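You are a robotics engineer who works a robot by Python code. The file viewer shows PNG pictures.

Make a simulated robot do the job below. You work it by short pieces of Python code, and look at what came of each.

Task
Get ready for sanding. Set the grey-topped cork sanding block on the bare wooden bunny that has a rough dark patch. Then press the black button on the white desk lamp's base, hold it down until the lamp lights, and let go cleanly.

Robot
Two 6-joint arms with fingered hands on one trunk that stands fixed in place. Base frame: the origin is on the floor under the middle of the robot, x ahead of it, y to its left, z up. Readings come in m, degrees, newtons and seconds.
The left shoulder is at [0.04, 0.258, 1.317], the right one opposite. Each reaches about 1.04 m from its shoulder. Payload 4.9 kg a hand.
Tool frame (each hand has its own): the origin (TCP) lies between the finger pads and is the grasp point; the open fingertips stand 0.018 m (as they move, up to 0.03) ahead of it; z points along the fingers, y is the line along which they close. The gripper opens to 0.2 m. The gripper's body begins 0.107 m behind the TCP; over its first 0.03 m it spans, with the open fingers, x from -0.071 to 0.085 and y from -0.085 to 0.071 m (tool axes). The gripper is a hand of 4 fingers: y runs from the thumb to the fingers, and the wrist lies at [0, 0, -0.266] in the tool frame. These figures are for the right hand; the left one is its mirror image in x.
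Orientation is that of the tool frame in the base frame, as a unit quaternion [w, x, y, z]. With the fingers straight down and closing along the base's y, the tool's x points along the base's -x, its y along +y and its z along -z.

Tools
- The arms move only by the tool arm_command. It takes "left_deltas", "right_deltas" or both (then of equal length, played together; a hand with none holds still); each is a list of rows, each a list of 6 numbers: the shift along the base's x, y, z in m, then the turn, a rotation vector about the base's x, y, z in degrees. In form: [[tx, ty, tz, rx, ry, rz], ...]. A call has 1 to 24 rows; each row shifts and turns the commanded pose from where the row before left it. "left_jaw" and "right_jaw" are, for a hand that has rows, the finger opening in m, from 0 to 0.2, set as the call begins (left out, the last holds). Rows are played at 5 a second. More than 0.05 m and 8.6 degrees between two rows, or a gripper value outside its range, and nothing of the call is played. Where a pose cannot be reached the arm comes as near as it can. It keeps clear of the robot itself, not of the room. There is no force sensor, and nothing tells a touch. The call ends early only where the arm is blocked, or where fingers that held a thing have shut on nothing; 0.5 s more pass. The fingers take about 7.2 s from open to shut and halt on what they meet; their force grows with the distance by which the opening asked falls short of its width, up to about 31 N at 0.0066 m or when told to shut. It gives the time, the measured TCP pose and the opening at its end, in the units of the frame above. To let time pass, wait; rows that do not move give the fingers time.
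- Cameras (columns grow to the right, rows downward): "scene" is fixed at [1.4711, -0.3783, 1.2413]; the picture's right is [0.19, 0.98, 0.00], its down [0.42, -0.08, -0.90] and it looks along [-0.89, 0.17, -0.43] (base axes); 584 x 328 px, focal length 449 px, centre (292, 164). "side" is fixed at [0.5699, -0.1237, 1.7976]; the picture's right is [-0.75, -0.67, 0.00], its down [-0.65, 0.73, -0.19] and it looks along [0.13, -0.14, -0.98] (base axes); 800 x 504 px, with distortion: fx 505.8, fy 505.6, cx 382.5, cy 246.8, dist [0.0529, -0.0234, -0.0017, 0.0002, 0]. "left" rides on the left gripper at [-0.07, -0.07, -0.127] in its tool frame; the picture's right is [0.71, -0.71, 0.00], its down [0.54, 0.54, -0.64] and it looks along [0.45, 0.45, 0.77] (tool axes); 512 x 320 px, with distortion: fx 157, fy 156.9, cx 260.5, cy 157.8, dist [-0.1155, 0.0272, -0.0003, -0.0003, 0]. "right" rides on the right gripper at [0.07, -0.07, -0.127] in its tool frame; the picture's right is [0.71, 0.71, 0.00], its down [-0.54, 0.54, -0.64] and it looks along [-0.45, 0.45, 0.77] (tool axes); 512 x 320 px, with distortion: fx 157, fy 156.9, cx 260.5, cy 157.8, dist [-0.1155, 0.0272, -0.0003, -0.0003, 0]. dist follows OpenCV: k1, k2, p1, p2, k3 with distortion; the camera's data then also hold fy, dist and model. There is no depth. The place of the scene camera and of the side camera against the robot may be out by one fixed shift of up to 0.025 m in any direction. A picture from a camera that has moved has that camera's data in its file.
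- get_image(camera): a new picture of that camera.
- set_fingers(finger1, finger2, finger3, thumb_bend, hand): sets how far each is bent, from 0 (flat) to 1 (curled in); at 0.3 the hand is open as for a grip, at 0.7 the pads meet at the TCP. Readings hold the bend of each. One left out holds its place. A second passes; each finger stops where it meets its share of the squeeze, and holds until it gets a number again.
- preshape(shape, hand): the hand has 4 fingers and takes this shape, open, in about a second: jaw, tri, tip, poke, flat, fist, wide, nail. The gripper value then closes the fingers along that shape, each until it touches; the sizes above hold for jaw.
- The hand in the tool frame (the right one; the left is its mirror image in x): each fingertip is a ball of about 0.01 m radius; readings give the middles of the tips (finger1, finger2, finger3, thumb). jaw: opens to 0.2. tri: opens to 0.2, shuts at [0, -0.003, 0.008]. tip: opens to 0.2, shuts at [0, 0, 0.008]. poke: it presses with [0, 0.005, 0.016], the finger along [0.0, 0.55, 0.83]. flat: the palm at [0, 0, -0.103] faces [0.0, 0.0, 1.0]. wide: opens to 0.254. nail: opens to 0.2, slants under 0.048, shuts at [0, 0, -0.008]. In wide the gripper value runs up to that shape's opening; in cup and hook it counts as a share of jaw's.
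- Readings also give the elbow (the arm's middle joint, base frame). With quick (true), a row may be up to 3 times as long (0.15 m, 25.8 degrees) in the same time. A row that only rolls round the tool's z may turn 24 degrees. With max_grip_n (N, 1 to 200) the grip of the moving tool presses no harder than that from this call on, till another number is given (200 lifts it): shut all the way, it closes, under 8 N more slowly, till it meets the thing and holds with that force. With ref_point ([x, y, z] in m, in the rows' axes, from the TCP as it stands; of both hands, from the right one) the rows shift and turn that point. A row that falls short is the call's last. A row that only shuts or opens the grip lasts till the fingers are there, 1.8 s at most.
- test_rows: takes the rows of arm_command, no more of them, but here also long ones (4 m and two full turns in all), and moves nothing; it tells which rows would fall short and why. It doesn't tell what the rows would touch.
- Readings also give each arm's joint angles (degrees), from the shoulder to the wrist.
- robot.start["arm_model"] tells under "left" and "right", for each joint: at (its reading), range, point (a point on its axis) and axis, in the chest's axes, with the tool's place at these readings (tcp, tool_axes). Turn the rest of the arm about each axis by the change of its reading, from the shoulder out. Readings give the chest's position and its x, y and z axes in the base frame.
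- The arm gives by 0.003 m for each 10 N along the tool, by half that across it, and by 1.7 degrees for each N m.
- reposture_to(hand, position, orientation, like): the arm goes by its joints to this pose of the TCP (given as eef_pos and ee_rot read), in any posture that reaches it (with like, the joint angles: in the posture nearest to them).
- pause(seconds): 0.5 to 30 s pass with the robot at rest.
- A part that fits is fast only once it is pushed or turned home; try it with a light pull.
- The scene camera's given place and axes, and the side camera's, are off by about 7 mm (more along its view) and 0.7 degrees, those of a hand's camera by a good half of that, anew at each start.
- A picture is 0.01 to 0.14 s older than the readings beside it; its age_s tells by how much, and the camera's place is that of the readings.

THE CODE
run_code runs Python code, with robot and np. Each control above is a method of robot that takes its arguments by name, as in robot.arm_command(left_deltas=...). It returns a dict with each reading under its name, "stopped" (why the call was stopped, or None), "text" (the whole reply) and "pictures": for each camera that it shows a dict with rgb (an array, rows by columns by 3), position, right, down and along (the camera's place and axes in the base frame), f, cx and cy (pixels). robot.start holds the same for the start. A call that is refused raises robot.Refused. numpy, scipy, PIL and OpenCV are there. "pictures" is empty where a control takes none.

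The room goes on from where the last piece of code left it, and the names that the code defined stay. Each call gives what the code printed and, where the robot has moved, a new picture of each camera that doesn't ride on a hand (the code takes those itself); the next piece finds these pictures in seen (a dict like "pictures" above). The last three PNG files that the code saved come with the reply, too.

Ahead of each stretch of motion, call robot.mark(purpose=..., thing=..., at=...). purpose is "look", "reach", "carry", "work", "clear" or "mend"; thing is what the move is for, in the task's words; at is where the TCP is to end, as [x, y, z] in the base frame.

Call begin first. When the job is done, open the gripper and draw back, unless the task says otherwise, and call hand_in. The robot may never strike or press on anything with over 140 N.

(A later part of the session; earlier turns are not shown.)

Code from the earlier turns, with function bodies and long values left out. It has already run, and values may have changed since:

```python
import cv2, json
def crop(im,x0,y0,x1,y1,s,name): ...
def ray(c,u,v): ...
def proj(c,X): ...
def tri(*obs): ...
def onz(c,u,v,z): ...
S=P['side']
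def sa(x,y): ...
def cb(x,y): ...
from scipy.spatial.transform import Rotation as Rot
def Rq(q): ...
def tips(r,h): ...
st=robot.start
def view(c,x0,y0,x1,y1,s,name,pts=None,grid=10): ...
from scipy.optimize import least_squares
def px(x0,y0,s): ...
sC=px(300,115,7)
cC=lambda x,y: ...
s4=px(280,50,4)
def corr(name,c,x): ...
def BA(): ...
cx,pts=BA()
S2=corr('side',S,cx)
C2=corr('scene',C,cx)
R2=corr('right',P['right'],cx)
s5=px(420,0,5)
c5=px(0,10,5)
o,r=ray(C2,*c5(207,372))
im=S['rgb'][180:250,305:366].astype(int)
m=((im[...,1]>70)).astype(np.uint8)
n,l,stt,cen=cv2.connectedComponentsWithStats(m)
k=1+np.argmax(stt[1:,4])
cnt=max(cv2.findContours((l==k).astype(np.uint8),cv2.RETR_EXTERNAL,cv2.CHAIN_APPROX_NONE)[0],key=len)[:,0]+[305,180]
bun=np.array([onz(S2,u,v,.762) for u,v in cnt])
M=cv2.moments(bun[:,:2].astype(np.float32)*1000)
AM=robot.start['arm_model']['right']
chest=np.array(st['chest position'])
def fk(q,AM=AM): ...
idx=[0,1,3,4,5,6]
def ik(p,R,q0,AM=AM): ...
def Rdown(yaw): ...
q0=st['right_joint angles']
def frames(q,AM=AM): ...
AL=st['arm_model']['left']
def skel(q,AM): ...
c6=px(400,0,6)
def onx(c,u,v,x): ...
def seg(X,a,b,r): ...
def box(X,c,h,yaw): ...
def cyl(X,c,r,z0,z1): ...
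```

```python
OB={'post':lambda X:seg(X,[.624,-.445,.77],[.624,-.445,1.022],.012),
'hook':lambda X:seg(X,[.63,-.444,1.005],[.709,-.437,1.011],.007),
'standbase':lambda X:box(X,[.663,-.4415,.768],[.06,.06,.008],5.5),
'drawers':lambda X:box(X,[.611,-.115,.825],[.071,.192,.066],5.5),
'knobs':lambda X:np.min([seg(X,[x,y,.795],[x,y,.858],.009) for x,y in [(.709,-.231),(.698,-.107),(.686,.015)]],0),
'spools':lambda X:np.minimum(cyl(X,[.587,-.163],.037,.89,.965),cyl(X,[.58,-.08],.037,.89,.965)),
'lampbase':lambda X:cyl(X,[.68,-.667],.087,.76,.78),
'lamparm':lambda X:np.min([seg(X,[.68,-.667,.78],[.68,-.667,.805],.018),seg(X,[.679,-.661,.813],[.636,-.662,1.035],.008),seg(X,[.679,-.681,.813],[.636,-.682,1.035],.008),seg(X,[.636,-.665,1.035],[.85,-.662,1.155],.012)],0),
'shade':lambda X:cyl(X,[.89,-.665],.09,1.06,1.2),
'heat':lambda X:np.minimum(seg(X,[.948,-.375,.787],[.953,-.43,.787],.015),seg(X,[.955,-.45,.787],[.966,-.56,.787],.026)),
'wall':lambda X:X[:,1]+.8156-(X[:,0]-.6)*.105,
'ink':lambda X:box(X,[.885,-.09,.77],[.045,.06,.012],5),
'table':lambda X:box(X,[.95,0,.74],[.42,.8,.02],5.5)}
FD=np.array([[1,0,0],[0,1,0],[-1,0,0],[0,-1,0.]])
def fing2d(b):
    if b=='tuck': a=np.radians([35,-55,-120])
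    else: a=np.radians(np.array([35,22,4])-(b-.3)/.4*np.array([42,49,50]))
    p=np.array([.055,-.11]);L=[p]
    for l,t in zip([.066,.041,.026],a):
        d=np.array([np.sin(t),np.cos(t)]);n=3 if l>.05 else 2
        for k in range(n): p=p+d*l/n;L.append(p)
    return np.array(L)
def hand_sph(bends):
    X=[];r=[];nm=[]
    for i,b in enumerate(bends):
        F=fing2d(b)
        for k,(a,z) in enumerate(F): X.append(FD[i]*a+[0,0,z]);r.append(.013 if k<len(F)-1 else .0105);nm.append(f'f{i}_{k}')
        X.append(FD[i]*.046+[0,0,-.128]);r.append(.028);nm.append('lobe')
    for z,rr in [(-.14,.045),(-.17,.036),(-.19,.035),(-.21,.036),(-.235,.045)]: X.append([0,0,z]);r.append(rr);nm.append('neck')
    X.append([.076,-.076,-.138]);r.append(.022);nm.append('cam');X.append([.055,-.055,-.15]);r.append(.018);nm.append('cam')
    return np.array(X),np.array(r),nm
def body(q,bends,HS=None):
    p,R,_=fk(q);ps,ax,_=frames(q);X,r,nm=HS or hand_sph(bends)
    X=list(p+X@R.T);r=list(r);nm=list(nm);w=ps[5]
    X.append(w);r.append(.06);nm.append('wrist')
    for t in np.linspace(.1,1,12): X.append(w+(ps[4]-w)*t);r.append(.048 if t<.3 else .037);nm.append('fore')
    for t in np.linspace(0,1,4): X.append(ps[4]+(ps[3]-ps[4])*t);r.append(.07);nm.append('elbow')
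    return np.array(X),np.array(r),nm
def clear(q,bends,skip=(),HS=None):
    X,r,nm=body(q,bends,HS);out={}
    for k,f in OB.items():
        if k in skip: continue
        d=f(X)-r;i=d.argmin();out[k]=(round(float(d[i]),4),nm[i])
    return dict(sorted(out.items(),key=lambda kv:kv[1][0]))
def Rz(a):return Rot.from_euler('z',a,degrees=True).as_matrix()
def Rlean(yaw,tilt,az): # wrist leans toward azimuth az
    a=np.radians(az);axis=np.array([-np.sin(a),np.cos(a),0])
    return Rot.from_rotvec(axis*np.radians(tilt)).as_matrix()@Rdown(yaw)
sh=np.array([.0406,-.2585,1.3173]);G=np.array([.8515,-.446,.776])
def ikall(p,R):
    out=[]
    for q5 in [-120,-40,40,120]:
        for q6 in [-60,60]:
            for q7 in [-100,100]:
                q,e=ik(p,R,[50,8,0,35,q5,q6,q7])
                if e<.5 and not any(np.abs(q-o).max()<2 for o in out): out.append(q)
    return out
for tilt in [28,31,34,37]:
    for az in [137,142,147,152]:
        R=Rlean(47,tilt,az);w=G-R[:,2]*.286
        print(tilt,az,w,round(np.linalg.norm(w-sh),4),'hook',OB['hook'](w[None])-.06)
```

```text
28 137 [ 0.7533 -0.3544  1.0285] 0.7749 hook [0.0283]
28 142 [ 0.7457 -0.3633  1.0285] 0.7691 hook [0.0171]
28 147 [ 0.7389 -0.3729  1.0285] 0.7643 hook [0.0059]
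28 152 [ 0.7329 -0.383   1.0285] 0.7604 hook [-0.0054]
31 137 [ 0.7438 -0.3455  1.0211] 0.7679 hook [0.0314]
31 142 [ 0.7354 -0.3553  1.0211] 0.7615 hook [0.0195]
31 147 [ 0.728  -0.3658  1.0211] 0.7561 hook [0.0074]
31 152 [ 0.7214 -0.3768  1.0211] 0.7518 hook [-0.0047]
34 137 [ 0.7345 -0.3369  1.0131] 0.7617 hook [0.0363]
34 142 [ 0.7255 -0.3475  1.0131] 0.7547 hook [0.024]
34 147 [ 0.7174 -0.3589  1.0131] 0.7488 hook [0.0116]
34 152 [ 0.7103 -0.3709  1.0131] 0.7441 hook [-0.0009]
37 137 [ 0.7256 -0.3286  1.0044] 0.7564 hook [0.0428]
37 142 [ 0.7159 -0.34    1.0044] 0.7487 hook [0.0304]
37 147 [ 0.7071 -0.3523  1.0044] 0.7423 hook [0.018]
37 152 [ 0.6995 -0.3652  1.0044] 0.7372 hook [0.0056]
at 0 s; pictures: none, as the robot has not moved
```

```python
B=np.array([.814,-.272,.779])
cfg={-43:[1,.48,.3,.48],47:[.48,1,.48,.3],137:[.3,.48,1,.48]}
for yaw,b in cfg.items():
    R=Rlean(yaw,32,137);qs=ikall(G-R[:,2]*.02,R)
    for q in qs:
        print('PICK',yaw,q.round(1),list(clear(q,b,('table',)).items())[:3])
    for dy in [0,10,20,30,43]:
        R=Rlean(yaw+dy,32,137+dy)
        for q in qs:
            q2,e=ik(B-R[:,2]*.02,R,q);print('   place',dy,q2.round(1),round(e,1),list(clear(q2,b,('table',)).items())[:3])
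```

```text
PICK -43 [ 53.4   6.5   0.   26.   -1.3 -64.8 -26.2] [('heat', (0.0277, 'f1_6')), ('hook', (0.0327, 'wrist')), ('post', (0.0467, 'cam'))]
PICK -43 [ 53.4   6.5   0.   26.  143.4  64.8 118.5] [('heat', (0.0277, 'f1_6')), ('hook', (0.0328, 'wrist')), ('post', (0.0467, 'cam'))]
   place 0 [ 41.   -7.8   0.   47.9  -7.8 -81.1 -13.6] 0.0 [('drawers', (-0.0403, 'cam')), ('spools', (0.0102, 'fore')), ('knobs', (0.0118, 'lobe'))]
   place 0 [ 41.   -7.8   0.   47.9 125.8  81.1 120. ] 0.0 [('drawers', (-0.0403, 'cam')), ('spools', (0.0102, 'fore')), ('knobs', (0.0118, 'lobe'))]
   place 10 [ 36.9  -6.3   0.   55.   -2.8 -78.8 -27.2] 0.0 [('drawers', (-0.0403, 'cam')), ('knobs', (-0.0044, 'lobe')), ('spools', (0.0061, 'fore'))]
   place 10 [ 36.9  -6.3   0.   55.  132.5  78.8 108.1] 0.0 [('drawers', (-0.0403, 'cam')), ('knobs', (-0.0044, 'lobe')), ('spools', (0.0061, 'fore'))]
   place 20 [ 34.   -4.3   0.   59.8   3.6 -76.8 -40.4] 0.0 [('drawers', (-0.0403, 'cam')), ('knobs', (-0.0172, 'f0_0')), ('spools', (0.0066, 'fore'))]
   place 20 [ 34.   -4.4   0.   59.8 140.4  76.8  96.3] 0.0 [('drawers', (-0.0403, 'cam')), ('knobs', (-0.0172, 'f0_0')), ('spools', (0.0066, 'fore'))]
   place 30 [ 32.3  -2.    0.   62.7  11.3 -75.4 -53.4] 0.0 [('drawers', (-0.0233, 'lobe')), ('knobs', (-0.0089, 'lobe')), ('spools', (0.0158, 'fore'))]
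   place 30 [ 32.3  -2.    0.   62.7 149.   75.4  84.3] 0.0 [('drawers', (-0.0233, 'lobe')), ('knobs', (-0.0089, 'lobe')), ('spools', (0.0158, 'fore'))]
   place 43 [ 31.5   1.3   0.   63.9  22.4 -74.7 -69.7] 0.0 [('drawers', (-0.0289, 'lobe')), ('knobs', (0.0112, 'lobe')), ('spools', (0.0389, 'fore'))]
   place 43 [ 31.5   1.3   0.   63.9 160.6  74.8  68.4] 0.0 [('drawers', (-0.0289, 'lobe')), ('knobs', (0.0112, 'lobe')), ('spools', (0.0389, 'fore'))]
PICK 47 [  53.4    6.5    0.    26.    -1.3  -64.8 -116.2] [('heat', (0.0277, 'f2_6')), ('hook', (0.0327, 'wrist')), ('standbase', (0.054, 'f0_5'))]
PICK 47 [ 53.4   6.5   0.   26.  143.4  64.8  28.5] [('heat', (0.0277, 'f2_6')), ('hook', (0.0327, 'wrist')), ('standbase', (0.054, 'f0_5'))]
   place 0 [  41.    -7.8    0.    47.9   -7.8  -81.1 -103.6] 0.0 [('drawers', (0.0045, 'lobe')), ('spools', (0.0102, 'fore')), ('knobs', (0.0118, 'lobe'))]
   place 0 [ 41.   -7.8   0.   47.9 125.8  81.1  30. ] 0.0 [('drawers', (0.0045, 'lobe')), ('spools', (0.0102, 'fore')), ('knobs', (0.0118, 'lobe'))]
   place 10 [  36.8   -6.3    0.    55.    -2.8  -78.8 -117.2] 0.0 [('knobs', (-0.0044, 'lobe')), ('drawers', (-0.0039, 'lobe')), ('spools', (0.0061, 'fore'))]
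   place 10 [ 36.8  -6.3   0.   55.  132.5  78.8  18.1] 0.0 [('knobs', (-0.0044, 'lobe')), ('drawers', (-0.0039, 'lobe')), ('spools', (0.0061, 'fore'))]
   place 20 [  34.    -4.3    0.    59.8    3.6  -76.8 -130.4] 0.0 [('knobs', (-0.0172, 'f1_0')), ('drawers', (-0.0152, 'lobe')), ('spools', (0.0066, 'fore'))]
   place 20 [ 34.   -4.4   0.   59.8 140.4  76.8   6.3] 0.0 [('knobs', (-0.0172, 'f1_0')), ('drawers', (-0.0152, 'lobe')), ('spools', (0.0066, 'fore'))]
   place 30 [  32.3   -2.     0.    62.7   11.3  -75.4 -143.4] 0.0 [('drawers', (-0.0234, 'lobe')), ('knobs', (-0.0089, 'lobe')), ('spools', (0.0158, 'fore'))]
   place 30 [ 32.3  -2.    0.   62.7 149.   75.4  -5.7] 0.0 [('drawers', (-0.0234, 'lobe')), ('knobs', (-0.0089, 'lobe')), ('spools', (0.0158, 'fore'))]
   place 43 [  31.5    1.3    0.    63.9   22.4  -74.7 -159.7] 0.0 [('drawers', (-0.0289, 'lobe')), ('knobs', (0.0112, 'lobe')), ('spools', (0.0389, 'fore'))]
   place 43 [ 31.5   1.3   0.   63.9 160.6  74.7 -21.6] 0.0 [('drawers', (-0.0289, 'lobe')), ('knobs', (0.0112, 'lobe')), ('spools', (0.0389, 'fore'))]
PICK 137 [ 53.4   6.5   0.   26.   -1.3 -64.8 153.8] [('heat', (0.0277, 'f3_6')), ('hook', (0.0327, 'wrist')), ('standbase', (0.054, 'f1_5'))]
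PICK 137 [ 53.4   6.5   0.   26.  143.4  64.8 -61.5] [('heat', (0.0277, 'f3_6')), ('hook', (0.0327, 'wrist')), ('standbase', (0.054, 'f1_5'))]
   place 0 [ 41.   -7.8   0.   47.9  -7.8 -81.1 166.4] 0.0 [('drawers', (0.0045, 'lobe')), ('spools', (0.0102, 'fore')), ('knobs', (0.0118, 'lobe'))]
   place 0 [ 41.   -7.8   0.   47.9 125.8  81.1 -60. ] 0.0 [('drawers', (0.0045, 'lobe')), ('spools', (0.0102, 'fore')), ('knobs', (0.0118, 'lobe'))]
   place 10 [ 36.9  -6.3   0.   55.   -2.8 -78.8 152.8] 0.0 [('knobs', (-0.0044, 'lobe')), ('drawers', (-0.0039, 'lobe')), ('spools', (0.0061, 'fore'))]
   place 10 [ 36.9  -6.3   0.   55.  132.5  78.8 -71.9] 0.0 [('knobs', (-0.0044, 'lobe')), ('drawers', (-0.0039, 'lobe')), ('spools', (0.0061, 'fore'))]
   place 20 [ 34.   -4.3   0.   59.8   3.6 -76.8 139.6] 0.0 [('knobs', (-0.0172, 'f2_0')), ('drawers', (-0.0152, 'lobe')), ('spools', (0.0066, 'fore'))]
   place 20 [ 34.   -4.4   0.   59.8 140.4  76.8 -83.7] 0.0 [('knobs', (-0.0172, 'f2_0')), ('drawers', (-0.0152, 'lobe')), ('spools', (0.0066, 'fore'))]
   place 30 [ 32.3  -2.    0.   62.7  11.3 -75.4 126.6] 0.0 [('drawers', (-0.0234, 'lobe')), ('knobs', (-0.0089, 'lobe')), ('spools', (0.0159, 'fore'))]
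   place 30 [ 32.3  -2.    0.   62.7 149.   75.4 -95.7] 0.0 [('drawers', (-0.0234, 'lobe')), ('knobs', (-0.0089, 'lobe')), ('spools', (0.0158, 'fore'))]
   place 43 [ 31.5   1.3   0.   63.9  22.4 -74.7 110.3] 0.0 [('drawers', (-0.0289, 'lobe')), ('knobs', (0.0112, 'lobe')), ('spools', (0.0389, 'fore'))]
   place 43 [  31.5    1.3    0.    63.9  160.6   74.7 -111.6] 0.0 [('drawers', (-0.0289, 'lobe')), ('knobs', (0.0112, 'lobe')), ('spools', (0.0389, 'fore'))]
at 0 s; pictures: none, as the robot has not moved
```

```python
b=[.48,.3,.48,1]
for dy in [-8,-12,-15,-18]:
    R=Rlean(-133+dy,32,137+dy);q2,e=ik(B-R[:,2]*.02,R,[50,0,0,30,0,-65,64]);print('   place',dy,q2.round(1),round(e,1),list(clear(q2,b,('table',)).items())[:3])
BT=np.array([.7059,-.6212,.784])
HP=hand_sph(['tuck','tuck','tuck',.74]);print(HP[0][[i for i,n in enumerate(HP[2]) if n=='f3_7']])
def quick_clear(p,R,HS,skip):
    X,r,nm=HS;w=p-R[:,2]*.266
    # forearm direction from position-only ik
    d=w-sh;D=np.linalg.norm(d)
    if D>.769: return -1,None
    u=d/D;dn=np.array([0,0,-1.]);dn=dn-u*(dn@u);dn/=np.linalg.norm(dn)
    a=(.374**2-.4**2+D*D)/(2*D);el=sh+u*a+dn*(np.sqrt(max(.374**2-a*a,0))+.03)
    Y=np.vstack([p+X@R.T,w[None],[w+(el-w)*t*.68 for t in np.linspace(.1,1,12)]]);rr=np.r_[r,.06,[.048]*3,[.037]*9];nn=nm+['wrist']+['fore']*12
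    o=[]
    for k in ['post','hook','lamparm','shade','drawers']:
        dd=OB[k](Y)-rr;o.append((round(dd.min(),4),k,nn[dd.argmin()]))
    o.sort();return o[0][0],o[:3]
for yaw in range(-180,180,10):
    best=(-9,)
    for tilt in range(6,36,2):
        for az in range(80,220,5):
            R=Rlean(yaw,tilt,az);p=BT+[0,0,.007]-R[:,2]*.008
            c,o=quick_clear(p,R,HP,())
            if c>best[0]:best=(c,tilt,az,o)
    print(yaw,best[1:3],[(float(a),b,c) for a,b,c in best[3]])
```

```text
place -8 [ 45.6  -8.6   0.   39.9 -10.7 -82.7  87.5] 0.0 [('drawers', (0.0089, 'lobe')), ('knobs', (0.0144, 'lobe')), ('spools', (0.018, 'fore'))]
   place -12 [ 48.7  -8.8   0.   34.5 -11.9 -83.1  93.2] 0.0 [('drawers', (0.0117, 'lobe')), ('knobs', (0.0147, 'lobe')), ('spools', (0.0243, 'fore'))]
   place -15 [ 51.5  -9.    0.   29.4 -12.8 -83.   97.7] 0.0 [('knobs', (0.0139, 'f2_1')), ('drawers', (0.0141, 'lobe')), ('spools', (0.0304, 'fore'))]
   place -18 [ 55.5  -9.1   0.   22.1 -13.9 -81.8 102.4] 0.0 [('knobs', (0.0118, 'f2_1')), ('drawers', (0.0167, 'lobe')), ('spools', (0.0381, 'fore'))]
[[ 0.     -0.0003  0.0059]]
-180 (18, 90) [(0.0123, 'lamparm', 'f1_5'), (0.0178, 'post', 'fore'), (0.0325, 'hook', 'fore')]
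-170 (16, 95) [(0.0199, 'lamparm', 'f1_6'), (0.024, 'post', 'fore'), (0.039, 'hook', 'fore')]
-160 (18, 120) [(0.0199, 'lamparm', 'lobe'), (0.0223, 'post', 'fore'), (0.0375, 'hook', 'fore')]
-150 (26, 135) [(0.0173, 'lamparm', 'lobe'), (0.0206, 'post', 'wrist'), (0.0312, 'hook', 'wrist')]
-140 (32, 140) [(0.0119, 'lamparm', 'f2_5'), (0.0127, 'post', 'cam'), (0.0258, 'hook', 'wrist')]
-130 (30, 145) [(0.0041, 'lamparm', 'f2_6'), (0.0044, 'post', 'cam'), (0.0406, 'hook', 'wrist')]
-120 (34, 150) [(-0.0013, 'lamparm', 'f2_5'), (0.0044, 'post', 'cam'), (0.0493, 'hook', 'wrist')]
-110 (34, 155) [(-0.0092, 'lamparm', 'f2_6'), (0.022, 'post', 'cam'), (0.0625, 'hook', 'wrist')]
-100 (20, 90) [(0.0022, 'lamparm', 'f2_5'), (0.0086, 'post', 'fore'), (0.0235, 'hook', 'fore')]
-90 (18, 90) [(0.0123, 'lamparm', 'f2_5'), (0.0178, 'post', 'fore'), (0.0325, 'hook', 'fore')]
-80 (18, 90) [(0.0177, 'lamparm', 'f3_5'), (0.0178, 'post', 'fore'), (0.0325, 'hook', 'fore')]
-70 (18, 90) [(0.0147, 'lamparm', 'f3_5'), (0.0178, 'post', 'fore'), (0.0325, 'hook', 'fore')]
-60 (18, 90) [(0.0121, 'lamparm', 'f3_5'), (0.0178, 'post', 'fore'), (0.0325, 'hook', 'fore')]
-50 (18, 90) [(0.0097, 'lamparm', 'f3_3'), (0.0178, 'post', 'fore'), (0.0325, 'hook', 'fore')]
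-40 (20, 90) [(0.0077, 'lamparm', 'f3_3'), (0.0086, 'post', 'fore'), (0.0235, 'hook', 'fore')]
-30 (20, 90) [(0.0064, 'lamparm', 'f3_3'), (0.0086, 'post', 'fore'), (0.0235, 'hook', 'fore')]
-20 (20, 90) [(0.0081, 'lamparm', 'f3_3'), (0.0086, 'post', 'fore'), (0.0235, 'hook', 'fore')]
-10 (18, 90) [(0.0095, 'lamparm', 'f3_5'), (0.0178, 'post', 'fore'), (0.0325, 'hook', 'fore')]
0 (18, 110) [(0.0095, 'lamparm', 'f3_5'), (0.0153, 'post', 'fore'), (0.0309, 'hook', 'fore')]
10 (24, 125) [(0.0113, 'lamparm', 'f3_5'), (0.012, 'post', 'fore'), (0.0259, 'hook', 'fore')]
20 (28, 135) [(0.0126, 'lamparm', 'lobe'), (0.0144, 'post', 'wrist'), (0.0249, 'hook', 'wrist')]
30 (34, 140) [(0.0134, 'post', 'wrist'), (0.0149, 'lamparm', 'cam'), (0.0229, 'hook', 'wrist')]
40 (34, 150) [(0.0052, 'lamparm', 'cam'), (0.0398, 'post', 'wrist'), (0.0493, 'hook', 'wrist')]
50 (26, 120) [(-0.0016, 'lamparm', 'cam'), (-0.0007, 'post', 'fore'), (0.0135, 'hook', 'fore')]
60 (32, 130) [(-0.006, 'post', 'wrist'), (-0.0054, 'lamparm', 'f0_5'), (0.0037, 'hook', 'wrist')]
70 (24, 90) [(-0.01, 'lamparm', 'f0_3'), (-0.0091, 'post', 'fore'), (0.0061, 'hook', 'fore')]
80 (20, 90) [(0.0022, 'lamparm', 'f0_5'), (0.0086, 'post', 'fore'), (0.0235, 'hook', 'fore')]
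90 (18, 90) [(0.0123, 'lamparm', 'f0_5'), (0.0178, 'post', 'fore'), (0.0325, 'hook', 'fore')]
100 (16, 95) [(0.0199, 'lamparm', 'f0_6'), (0.024, 'post', 'fore'), (0.039, 'hook', 'fore')]
110 (18, 120) [(0.0199, 'lamparm', 'lobe'), (0.0223, 'post', 'fore'), (0.0375, 'hook', 'fore')]
120 (26, 135) [(0.0173, 'lamparm', 'lobe'), (0.0206, 'post', 'wrist'), (0.0312, 'hook', 'wrist')]
130 (34, 140) [(0.0125, 'lamparm', 'f1_5'), (0.0134, 'post', 'wrist'), (0.0229, 'hook', 'wrist')]
140 (34, 140) [(0.0063, 'lamparm', 'f1_5'), (0.0134, 'post', 'wrist'), (0.0229, 'hook', 'wrist')]
150 (34, 150) [(-0.0013, 'lamparm', 'f1_5'), (0.0398, 'post', 'wrist'), (0.0493, 'hook', 'wrist')]
160 (34, 155) [(-0.0092, 'lamparm', 'f1_6'), (0.0532, 'post', 'wrist'), (0.0625, 'hook', 'wrist')]
170 (20, 90) [(0.0022, 'lamparm', 'f1_5'), (0.0086, 'post', 'fore'), (0.0235, 'hook', 'fore')]
at 0 s; pictures: none, as the robot has not moved
```

```python
def quat(R):
    x,y,z,w=Rot.from_matrix(R).as_quat();return [float(w),float(x),float(y),float(z)]
q0=np.array(st['right_joint angles']);p0=np.array(st['right_eef_pos']);R0=Rq(st['right_ee_rot'])
Rg=Rlean(-133,32,137)
HS=hand_sph([.42,.42,.42,.95])
def jpath(qa,qb,HS,verbose=False):
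    pa=fk(qa)[0];pb=fk(qb)[0];worst={};dev=0;low=9
    for t in np.linspace(0,1,31):
        q=qa+(qb-qa)*t;c=clear(q,None,HS=HS);p=fk(q)[0]
        dev=max(dev,seg(p[None],pa,pb,0)[0]);low=min(low,p[2])
        if verbose: print(round(t,2),p,fk(q)[1][:,2],list(c.items())[:2])
        for k,v in c.items():
            if k not in worst or v[0]<worst[k][0]: worst[k]=(v[0],v[1],round(float(t),2))
    return round(dev,3),round(low,3),sorted(worst.items(),key=lambda kv:kv[1][0])[:3]
for p in [(.8,-.35,.95),(.7,-.3,1.05),(.6,-.33,1.08),(.55,-.35,1.08),(.5,-.35,1.08),(.45,-.35,1.08),(.6,-.25,1.1)]:
  for R in [Rg,Rlean(-133,45,170)]:
    q,e=ik(np.array(p),R,[30,0,0,90,0,-80,64]);print(p,q.round(0),round(e,1),jpath(q0,q,HS))
d=np.array([.6,-.33,1.12])-p0;rv=np.degrees(Rot.from_matrix(Rg@R0.T).as_rotvec())
try:
    print(robot.test_rows(right_deltas=[list(d)+list(rv),[.2,-.02,-.2,0,0,0]])['text'])
except Exception as e: print(e)
```

```text
(0.8, -0.35, 0.95) [  42.   -0.    0.   69.   12. -105.   73.] 0.0 (np.float64(0.34), np.float64(0.95), [('shade', (-0.0586, 'f0_7', 0.7)), ('lamparm', (-0.0231, 'f3_3', 0.7)), ('hook', (-0.0164, 'lobe', 0.87))])
(0.8, -0.35, 0.95) [ 27.   8.   0.  87.  24. -83.  66.] 0.0 (np.float64(0.27), np.float64(0.95), [('lamparm', (-0.0221, 'f2_4', 0.73)), ('hook', (-0.0195, 'lobe', 0.87)), ('shade', (-0.0057, 'f1_7', 0.8))])
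(0.7, -0.3, 1.05) [  35.   -9.    0.   97.   19. -134.   81.] 0.0 (np.float64(0.306), np.float64(1.042), [('hook', (-0.0021, 'f2_7', 0.93)), ('post', (0.0064, 'f2_6', 0.93)), ('lamparm', (0.013, 'f2_7', 0.73))])
(0.7, -0.3, 1.05) [  22.    2.    0.  113.   30. -109.   76.] 0.0 (np.float64(0.247), np.float64(1.05), [('hook', (-0.0078, 'f2_7', 0.93)), ('post', (0.0124, 'f2_4', 0.93)), ('lamparm', (0.0624, 'f2_7', 0.73))])
(0.6, -0.33, 1.08) [  27.   -6.    0.  117.   37. -157.   92.] 0.0 (np.float64(0.291), np.float64(1.057), [('post', (0.0416, 'f2_7', 0.9)), ('hook', (0.0547, 'f0_7', 0.87)), ('lamparm', (0.0656, 'f2_7', 0.73))])
(0.6, -0.33, 1.08) [  13.   17.    0.  131.   50. -123.   93.] 0.0 (np.float64(0.235), np.float64(1.053), [('post', (0.016, 'f2_7', 0.9)), ('hook', (0.038, 'f2_7', 0.93)), ('lamparm', (0.0818, 'f2_6', 0.0))])
(0.55, -0.35, 1.08) [  21.   -4.    0.  127.   44. -164.   96.] 5.7 (np.float64(0.283), np.float64(1.055), [('post', (0.0447, 'f1_7', 0.07)), ('hook', (0.0615, 'f0_7', 0.87)), ('lamparm', (0.0818, 'f2_6', 0.0))])
(0.55, -0.35, 1.08) [   5.   38.    0.  139.   61. -117.  107.] 0.0 (np.float64(0.225), np.float64(1.054), [('post', (0.0217, 'f2_7', 0.13)), ('hook', (0.0416, 'f2_7', 0.13)), ('lamparm', (0.0818, 'f2_6', 0.0))])
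(0.5, -0.35, 1.08) [  15.   -8.    0.  136.   38. -164.   91.] 8.5 (np.float64(0.28), np.float64(1.049), [('post', (0.0354, 'f2_7', 0.1)), ('hook', (0.0503, 'f2_7', 0.1)), ('lamparm', (0.0818, 'f2_6', 0.0))])
(0.5, -0.35, 1.08) [  -2.   64.    0.  144.   69. -104.  121.] 12.0 (np.float64(0.223), np.float64(1.056), [('post', (0.0164, 'f2_7', 0.13)), ('hook', (0.0385, 'f2_7', 0.13)), ('lamparm', (0.0818, 'f2_6', 0.0))])
(0.45, -0.35, 1.08) [  10.  -13.    0.  144.   33. -164.   85.] 7.9 (np.float64(0.284), np.float64(1.044), [('post', (0.023, 'f2_7', 0.1)), ('hook', (0.0386, 'f2_7', 0.1)), ('lamparm', (0.0818, 'f2_6', 0.0))])
(0.45, -0.35, 1.08) [ -3.  90.   0. 144.  82. -88. 128.] 44.4 (np.float64(0.238), np.float64(1.061), [('post', (0.0232, 'f2_7', 0.13)), ('hook', (0.0457, 'f2_7', 0.13)), ('lamparm', (0.0818, 'f2_6', 0.0))])
(0.6, -0.25, 1.1) [  30.  -23.    0.  115.   15. -150.   81.] 7.9 (np.float64(0.285), np.float64(1.054), [('post', (0.0276, 'f2_7', 0.87)), ('hook', (0.0495, 'f2_7', 0.87)), ('lamparm', (0.0818, 'f2_6', 0.0))])
(0.6, -0.25, 1.1) [  15.  -18.    0.  131.   20. -123.   70.] 0.0 (np.float64(0.225), np.float64(1.044), [('post', (0.0234, 'f2_7', 0.13)), ('hook', (0.0364, 'f2_7', 0.13)), ('lamparm', (0.0818, 'f2_6', 0.0))])
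right hand would fall short: row 1, 2 (row 1: joint 6 at its end (1 is at the shoulder); short by 0.152 m and 64.0 degrees; another posture of the arm reaches the last pose)
right fingertips at the last pose, as now bent (base frame): [[0.878, -0.274, 0.912], [0.872, -0.417, 0.97], [0.73, -0.434, 0.912], [0.735, -0.29, 0.854]]
at 0 s; pictures: scene, side
```

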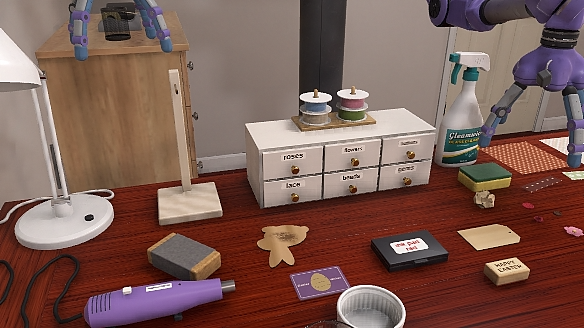

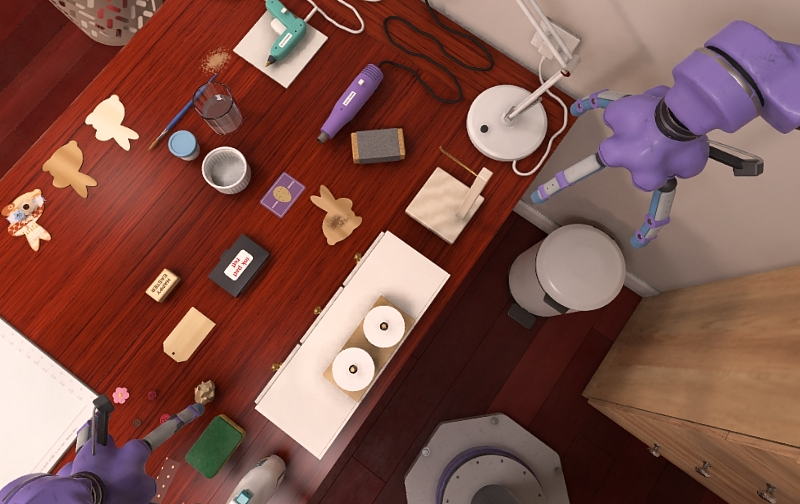

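```python
from scipy.optimize import minimize
import time
PT=np.array(AM['point']);AX=np.array(AM['axis']);AT=np.array(AM['at']);TC=np.array(AM['tcp']);TA=np.array(AM['tool_axes']).T
def fkv(Q):
    n=len(Q);R=np.tile(np.eye(3),(n,1,1));t=np.zeros((n,3));ps=[]
    for i in range(7):
        ps.append(R@PT[i]+t+chest)
        if i==2: continue
        Ri=Rot.from_rotvec(np.outer(np.radians(Q[:,i]-AT[i]),AX[i]/np.linalg.norm(AX[i]))).as_matrix()
        t=t+np.einsum('nij,nj->ni',R,PT[i]-Ri@PT[i]);R=R@Ri
    return R@TC+t+chest,R@TA,np.stack(ps,1)
def clearv(Q,HS,keys):
    p,R,ps=fkv(Q);X,r,nm=HS;w=ps[:,5]
    Y=np.concatenate([p[:,None]+np.einsum('nij,kj->nki',R,X),w[:,None]+(ps[:,4]-w)[:,None]*np.r_[0,np.linspace(.1,1,12)][None,:,None],ps[:,4][:,None]+(ps[:,3]-ps[:,4])[:,None]*np.linspace(0,1,4)[None,:,None]],1)
    rr=np.r_[r,.06,[.048]*3,[.037]*9,[.07]*4];nn=nm+['wrist']+['fore']*12+['elbow']*4
    o=[]
    for k in keys:
        d=OB[k](Y.reshape(-1,3)).reshape(len(Q),-1)-rr;i,j=np.unravel_index(d.argmin(),d.shape);o.append((round(float(d.min()),5),k,nn[j],int(i)))
    return sorted(o)
pre=np.array([.80,-.31,1.0]);T=np.linspace(0,1,25)[:,None]
def ev(x):
    q=np.zeros(7);q[idx]=x;Q=q0+(q-q0)*T;p,R,ps=fkv(Q)
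    dev=seg(p,p[0],p[-1],0).max();sink=min(p[0,2],p[-1,2])-p[:,2].min()
    L=np.linalg.norm(np.diff(p,axis=0),axis=1).sum()+np.linalg.norm(pre-p[-1])
    A=Rot.from_matrix(R[1:]@R[:-1].transpose(0,2,1)).magnitude().sum()+Rot.from_matrix(Rg@R[-1].T).magnitude()
    c=clearv(Q,HS,['post','hook','lamparm','shade','wall'])
    return dev,sink,L,A,c,p,R
def cost(x):
    dev,sink,L,A,c,p,R=ev(x)
    return L+.15*A+20*max(0,dev-.18)+20*max(0,sink-.02)+20*max(0,.06-c[0][0])+.05*max(0,x[1]-55)+.05*max(0,x[4]+25)+.05*max(0,x[2]-138)+.05*max(0,-15-x[1])
t0=time.time()
for x0 in [[15,10,125,20,-60,70],[5,45,130,-20,-30,90]]:
    s=minimize(cost,x0,method='Nelder-Mead',options=dict(maxfev=1200,initial_simplex=np.vstack([x0,x0+15*np.eye(6)])))
    dev,sink,L,A,c,p,R=ev(s.x);print(s.x.round(1),s.fun,dev,sink,L,np.degrees(A),c,p[-1],R[-1][:,2],time.time()-t0)
```

```text
[ 15.1  31.1 107.1  13.6 -58.8  52.4] 1.5009016606476921 0.1272425471058411 0.005197147740729102 0.8006391083283073 214.5392917229769 [(0.05307, 'post', 'lobe', 24), (0.05307, 'shade', 'f2_7', 21), (0.06364, 'lamparm', 'f2_7', 23), (0.06711, 'hook', 'f2_7', 4), (0.15344, 'wall', 'elbow', 6)] [ 0.7589 -0.4882  1.1313] [ 0.9261 -0.3065 -0.22  ] 1.3187952041625977
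[  9.8  55.  106.2  -0.6 -25.2  86.2] 1.4866058273230123 0.125426878247321 0.002849888752562979 0.8259253393809172 213.78219889936403 [(0.05495, 'post', 'f1_7', 3), (0.05534, 'shade', 'f2_7', 24), (0.07084, 'hook', 'f2_7', 5), (0.08184, 'lamparm', 'f2_6', 0), (0.15386, 'wall', 'elbow', 9)] [ 0.7482 -0.5262  1.2632] [ 0.9832 -0.1025  0.1513] 2.148221015930176
at 0 s; pictures: none, as the robot has not moved
```

```python
keys=['post','hook','lamparm','shade','wall','drawers','spools','knobs','heat']
for x in [[15,10,120,15,-65,58],[18,10,118,15,-70,60],[16,5,122,12,-70,60],[20,5,118,12,-75,60],[14,5,126,12,-72,60]]:
    dev,sink,L,A,c,p,R=ev(np.array(x,float));print(x,round(dev,3),round(sink,3),round(L,3),c,p[-1],R[-1][:,2])
qm=np.array([16,5,0,122,12,-70,60.])
print(ev(qm[idx])[5])
Gt=G-Rg[:,2]*.02
for d in [.06,.09,.12]:
  for up in [0,.03,.06]:
    pp=Gt-Rg[:,2]*d+[0,0,up]
    qp,e=ik(pp,Rg,[45,0,0,50,0,-80,64]);Q=qm+(qp-qm)*T
    print(d,up,pp,qp.round(0),clearv(Q,HS,keys)[:3])
```

```text
[15, 10, 120, 15, -65, 58] 0.111 0.014 0.775 [(0.02657, 'post', 'f2_7', 4), (0.04257, 'hook', 'f2_7', 4), (0.08184, 'lamparm', 'f2_6', 0), (0.13163, 'shade', 'f2_7', 19), (0.15865, 'wall', 'elbow', 4)] [ 0.7327 -0.3234  1.1818] [ 0.9794 -0.1122 -0.1681]
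[18, 10, 118, 15, -70, 60] 0.125 0.011 0.794 [(0.03446, 'post', 'f2_7', 3), (0.05082, 'hook', 'f2_7', 4), (0.08184, 'lamparm', 'f2_6', 0), (0.11429, 'shade', 'f2_7', 19), (0.15789, 'wall', 'elbow', 4)] [ 0.7422 -0.3367  1.182 ] [ 0.9645 -0.1541 -0.2146]
[16, 5, 122, 12, -70, 60] 0.113 0.015 0.799 [(0.02652, 'post', 'f2_7', 3), (0.04191, 'hook', 'f2_7', 4), (0.08184, 'lamparm', 'f2_6', 0), (0.14167, 'shade', 'f2_7', 19), (0.159, 'wall', 'elbow', 4)] [ 0.7233 -0.3145  1.1929] [ 0.9714 -0.1489 -0.1849]
[20, 5, 118, 12, -75, 60] 0.134 0.011 0.815 [(0.0357, 'post', 'f2_7', 3), (0.05196, 'hook', 'f2_7', 3), (0.08184, 'lamparm', 'f2_6', 0), (0.11566, 'shade', 'f2_7', 19), (0.15748, 'wall', 'elbow', 4)] [ 0.7416 -0.3275  1.1863] [ 0.9499 -0.1894 -0.2485]
[14, 5, 126, 12, -72, 60] 0.105 0.017 0.812 [(0.02102, 'post', 'f2_7', 3), (0.03793, 'hook', 'f2_7', 4), (0.08184, 'lamparm', 'f2_6', 0), (0.16053, 'wall', 'elbow', 4), (0.16064, 'shade', 'f2_7', 19)] [ 0.7014 -0.3147  1.2005] [ 0.9716 -0.1575 -0.1768]
[[ 0.487  -0.5541  1.0634]
 [ 0.506  -0.5232  1.0524]
 [ 0.5264 -0.4917  1.0484]
 [ 0.5476 -0.4609  1.0515]
 [ 0.569  -0.4322  1.0611]
 [ 0.59   -0.4068  1.0766]
 [ 0.6099 -0.3858  1.0967]
 [ 0.6285 -0.3697  1.1204]
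 [ 0.6452 -0.3589  1.146 ]
 [ 0.6599 -0.3535  1.1721]
 [ 0.6726 -0.3532  1.1973]
 [ 0.6832 -0.3572  1.2201]
 [ 0.6919 -0.3646  1.2395]
 [ 0.699  -0.3743  1.2545]
 [ 0.7047 -0.385   1.2647]
 [ 0.7094 -0.3953  1.2699]
 [ 0.7133 -0.4039  1.2702]
 [ 0.7167 -0.4097  1.266 ]
 [ 0.7196 -0.4114  1.2582]
 [ 0.7221 -0.4085  1.2476]
 [ 0.7242 -0.4002  1.2355]
 [ 0.7257 -0.3865  1.2228]
 [ 0.7262 -0.3673  1.2109]
 [ 0.7256 -0.3431  1.2006]
 [ 0.7233 -0.3145  1.1929]]
0.06 0 [ 0.8205 -0.4171  0.8438] [ 43.   6.   0.  51.   7. -83.  66.] [(0.01845, 'hook', 'lobe', 18), (0.04394, 'drawers', 'lobe', 24), (0.05356, 'heat', 'f0_7', 24)]
0.06 0.03 [ 0.8205 -0.4171  0.8738] [ 44.   6.   0.  55.   9. -88.  67.] [(0.01402, 'hook', 'lobe', 21), (0.06308, 'drawers', 'lobe', 24), (0.07292, 'heat', 'f0_7', 24)]
0.06 0.06 [ 0.8205 -0.4171  0.9038] [ 44.   6.   0.  58.  12. -93.  68.] [(0.00962, 'hook', 'lobe', 24), (0.07861, 'post', 'lobe', 17), (0.08685, 'drawers', 'f3_0', 24)]
0.09 0 [ 0.8089 -0.4062  0.8693] [ 41.   5.   0.  59.  10. -90.  68.] [(0.01347, 'hook', 'f2_3', 13), (0.04947, 'drawers', 'lobe', 24), (0.07154, 'post', 'lobe', 16)]
0.09 0.03 [ 0.8089 -0.4062  0.8993] [ 42.   5.   0.  62.  12. -95.  69.] [(0.01077, 'hook', 'f2_3', 14), (0.07315, 'post', 'lobe', 18), (0.07374, 'drawers', 'f3_0', 24)]
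0.09 0.06 [ 0.8089 -0.4062  0.9293] [ 43.   5.   0.  65.  14. -99.  69.] [(0.00766, 'hook', 'f2_2', 20), (0.07687, 'post', 'lobe', 22), (0.1, 'drawers', 'f3_0', 24)]
0.12 0 [ 0.7972 -0.3954  0.8947] [ 39.   4.   0.  65.  12. -96.  69.] [(0.00761, 'hook', 'f2_3', 14), (0.062, 'drawers', 'f3_0', 24), (0.06905, 'post', 'lobe', 18)]
0.12 0.03 [ 0.7972 -0.3954  0.9247] [  40.    4.    0.   68.   14. -101.   70.] [(0.00423, 'hook', 'f2_3', 17), (0.0718, 'post', 'lobe', 23), (0.08968, 'drawers', 'f3_1', 24)]
0.12 0.06 [ 0.7972 -0.3954  0.9547] [  42.    4.    0.   70.   16. -105.   71.] [(-0.00129, 'hook', 'f2_3', 21), (0.07492, 'post', 'f2_2', 24), (0.11647, 'drawers', 'f3_1', 24)]
at 0 s; pictures: none, as the robot has not moved
```

```python
robot.mark(purpose='reach',thing='grey-topped cork sanding block',at=[float(v) for v in Gt])
r=robot.set_fingers(finger1=.4,finger2=.4,finger3=.4,thumb_bend=.95,hand='right')
print(r['text'])
def pic(c): return robot.get_image(camera=c)['pictures'][c]
h=pic('right');view(corr('right',h,cx),0,0,512,320,2,'a.png',tips(r,'right'),grid=0)
print(fing2d(.4)[-1],fing2d(.95)[-1])
```

```text
time_s: 1.4
left_eef_pos: [0.7351, 0.2581, 0.8944]
left_ee_rot: [-0.001, 0.0, 1.0, 0.001]
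left_width: 0.1997
left_shape: jaw
left_bend: [0.3, 0.3, 0.3, 0.3]
left_fingertips: [[-0.1103, -0.0001, 0.0083], [0.0006, 0.11, 0.0084], [0.1096, -0.0003, 0.0082], [0.0003, -0.1104, 0.0078]]
left_joint angles: [48.8, 0.0, 0.0, 55.2, 47.5, -130.9, 137.6]
left_elbow: [0.3435, 0.257, 1.0963]
right_eef_pos: [0.4857, -0.553, 1.0637]
right_ee_rot: [0.0, 0.253, 0.968, 0.0]
right_width: 0.0757
right_shape: fingers
right_bend: [0.38, 0.38, 0.38, 0.66]
right_fingertips: [[0.0887, 0.0003, 0.009], [0.0002, 0.0896, 0.0092], [-0.0886, 0.0006, 0.0099], [0.0001, -0.0018, -0.0075]]
right_joint angles: [-14.8, 113.0, 0.0, 102.2, -94.7, 83.9, 106.8]
right_elbow: [0.1078, -0.6003, 1.4497]
chest position: [0.0006, -0.0004, 1.3173]
chest axes: [[1.0, 0.0, 0.0], [0.0, 1.0, 0.0], [0.0, 0.0, 1.0]]
[0.0855 0.0162] [-0.0412 -0.0271]
at 1 s; pictures: scene, side, a.png
```

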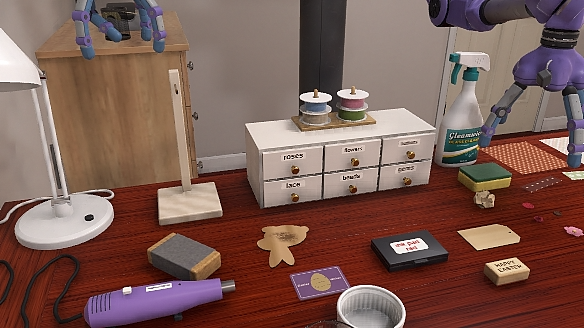

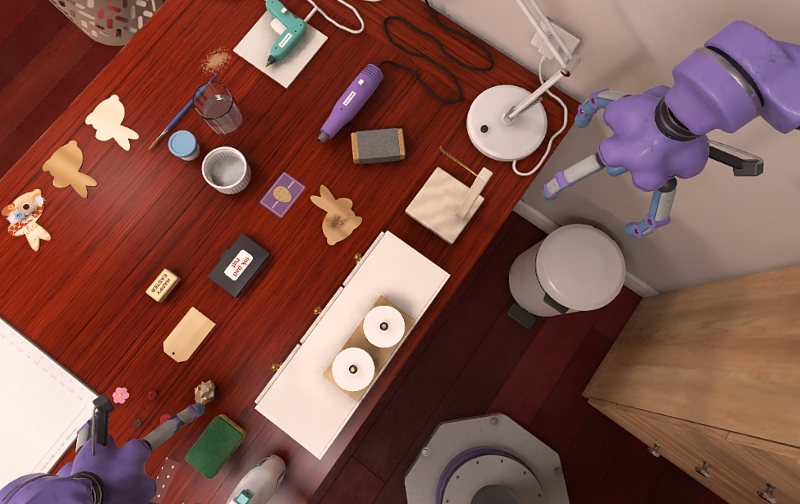

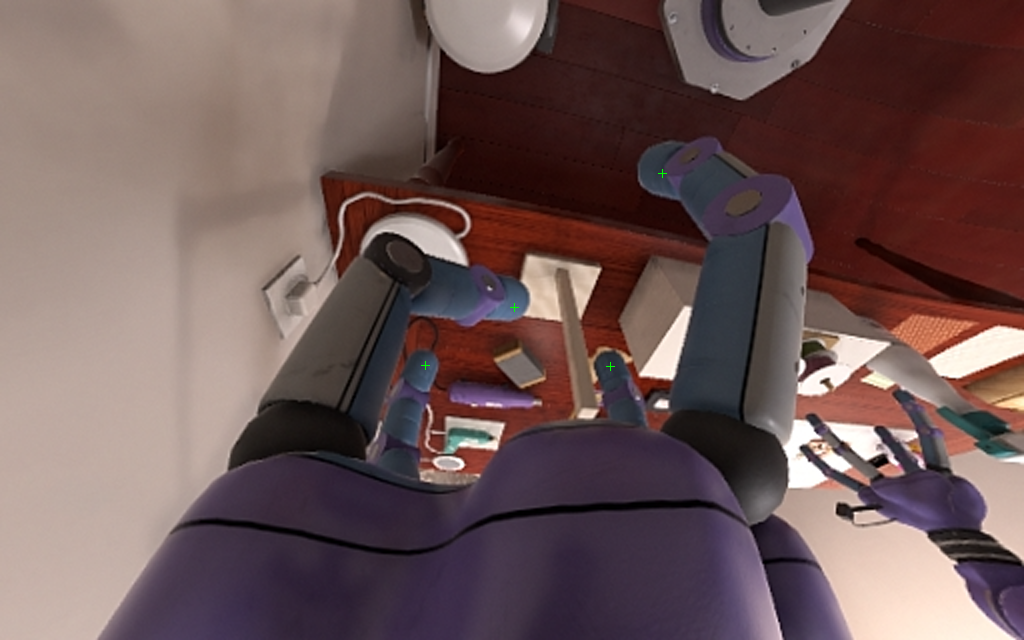

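```python
def show(r):
    print({k:r[k] for k in r if k.startswith('right') or k in('stopped','time_s')})
r=robot.get_image(camera='right');show(r);print(r['text'][:300])
h=r['pictures']['right'];view(corr('right',h,cx),0,0,512,320,2,'a.png',tips(r,'right') if 'right_eef_pos' in r else None,grid=0)
c=pic('scene');view(corr('scene',c,cx),55,0,195,75,8,'b.png')
```

```text
{'stopped': None}
taken
at 1 s; pictures: a.png, b.png
```

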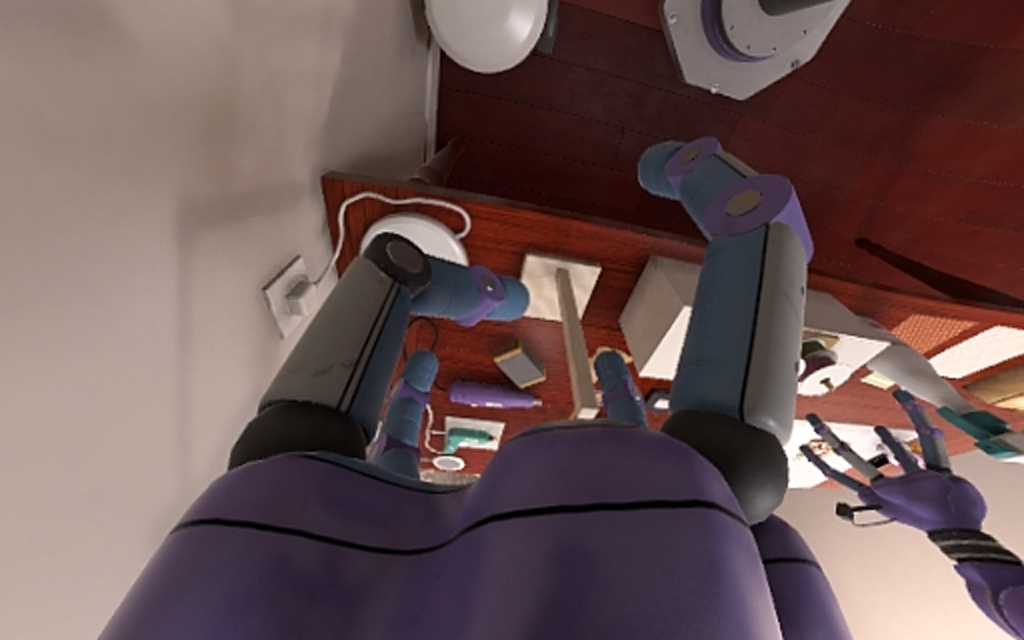

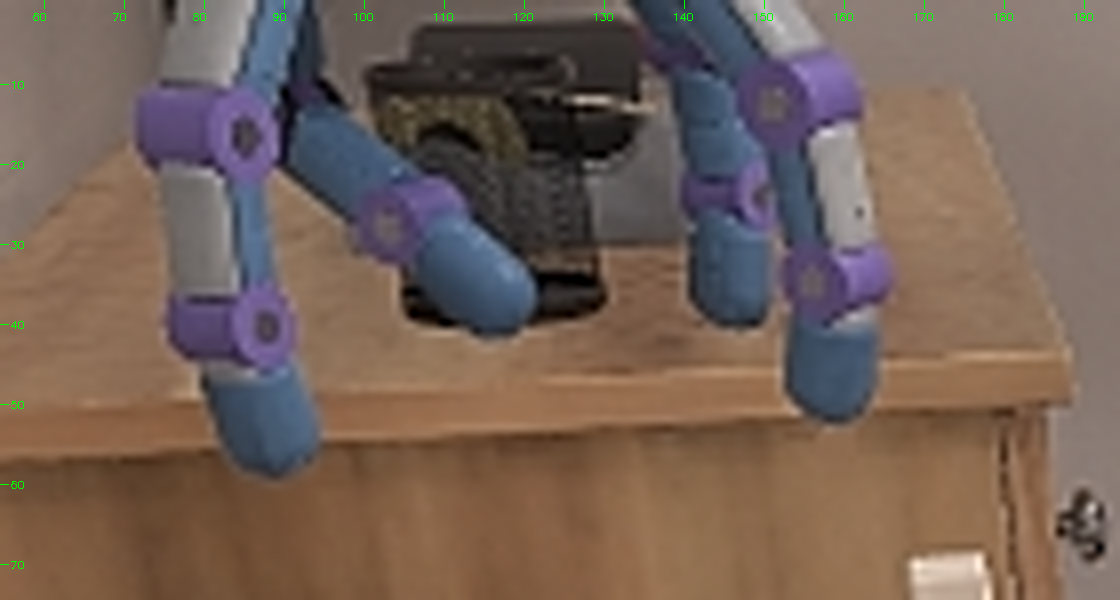

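```python
r=robot.preshape(shape='poke',hand='right');show(r)
h=pic('right');view(corr('right',h,cx),0,0,512,320,2,'a.png',tips(r,'right'),grid=0)
c=pic('scene');view(corr('scene',c,cx),55,0,195,75,8,'b.png',tips(r,'right'))
s=pic('side');view(corr('side',s,cx),510,80,690,260,6,'c.png',tips(r,'right'))
```

```text
{'stopped': None, 'time_s': 3.0, 'right_eef_pos': [0.4857, -0.5531, 1.0638], 'right_ee_rot': [0.0, 0.253, 0.968, 0.0], 'right_width': 0.0, 'right_shape': 'poke', 'right_bend': [0.75, 0.75, 0.75, 0.8], 'right_fingertips': [[0.0318, 0.0005, -0.0338], [0.0003, 0.0323, -0.0336], [-0.0328, -0.0001, -0.0346], [0.0005, 0.0032, 0.0072]], 'right_joint angles': [-14.8, 112.9, 0.0, 102.2, -94.7, 83.9, 106.8], 'right_elbow': [0.1078, -0.6003, 1.4497]}
at 3 s; pictures: scene, side, a.png, b.png, c.png
```

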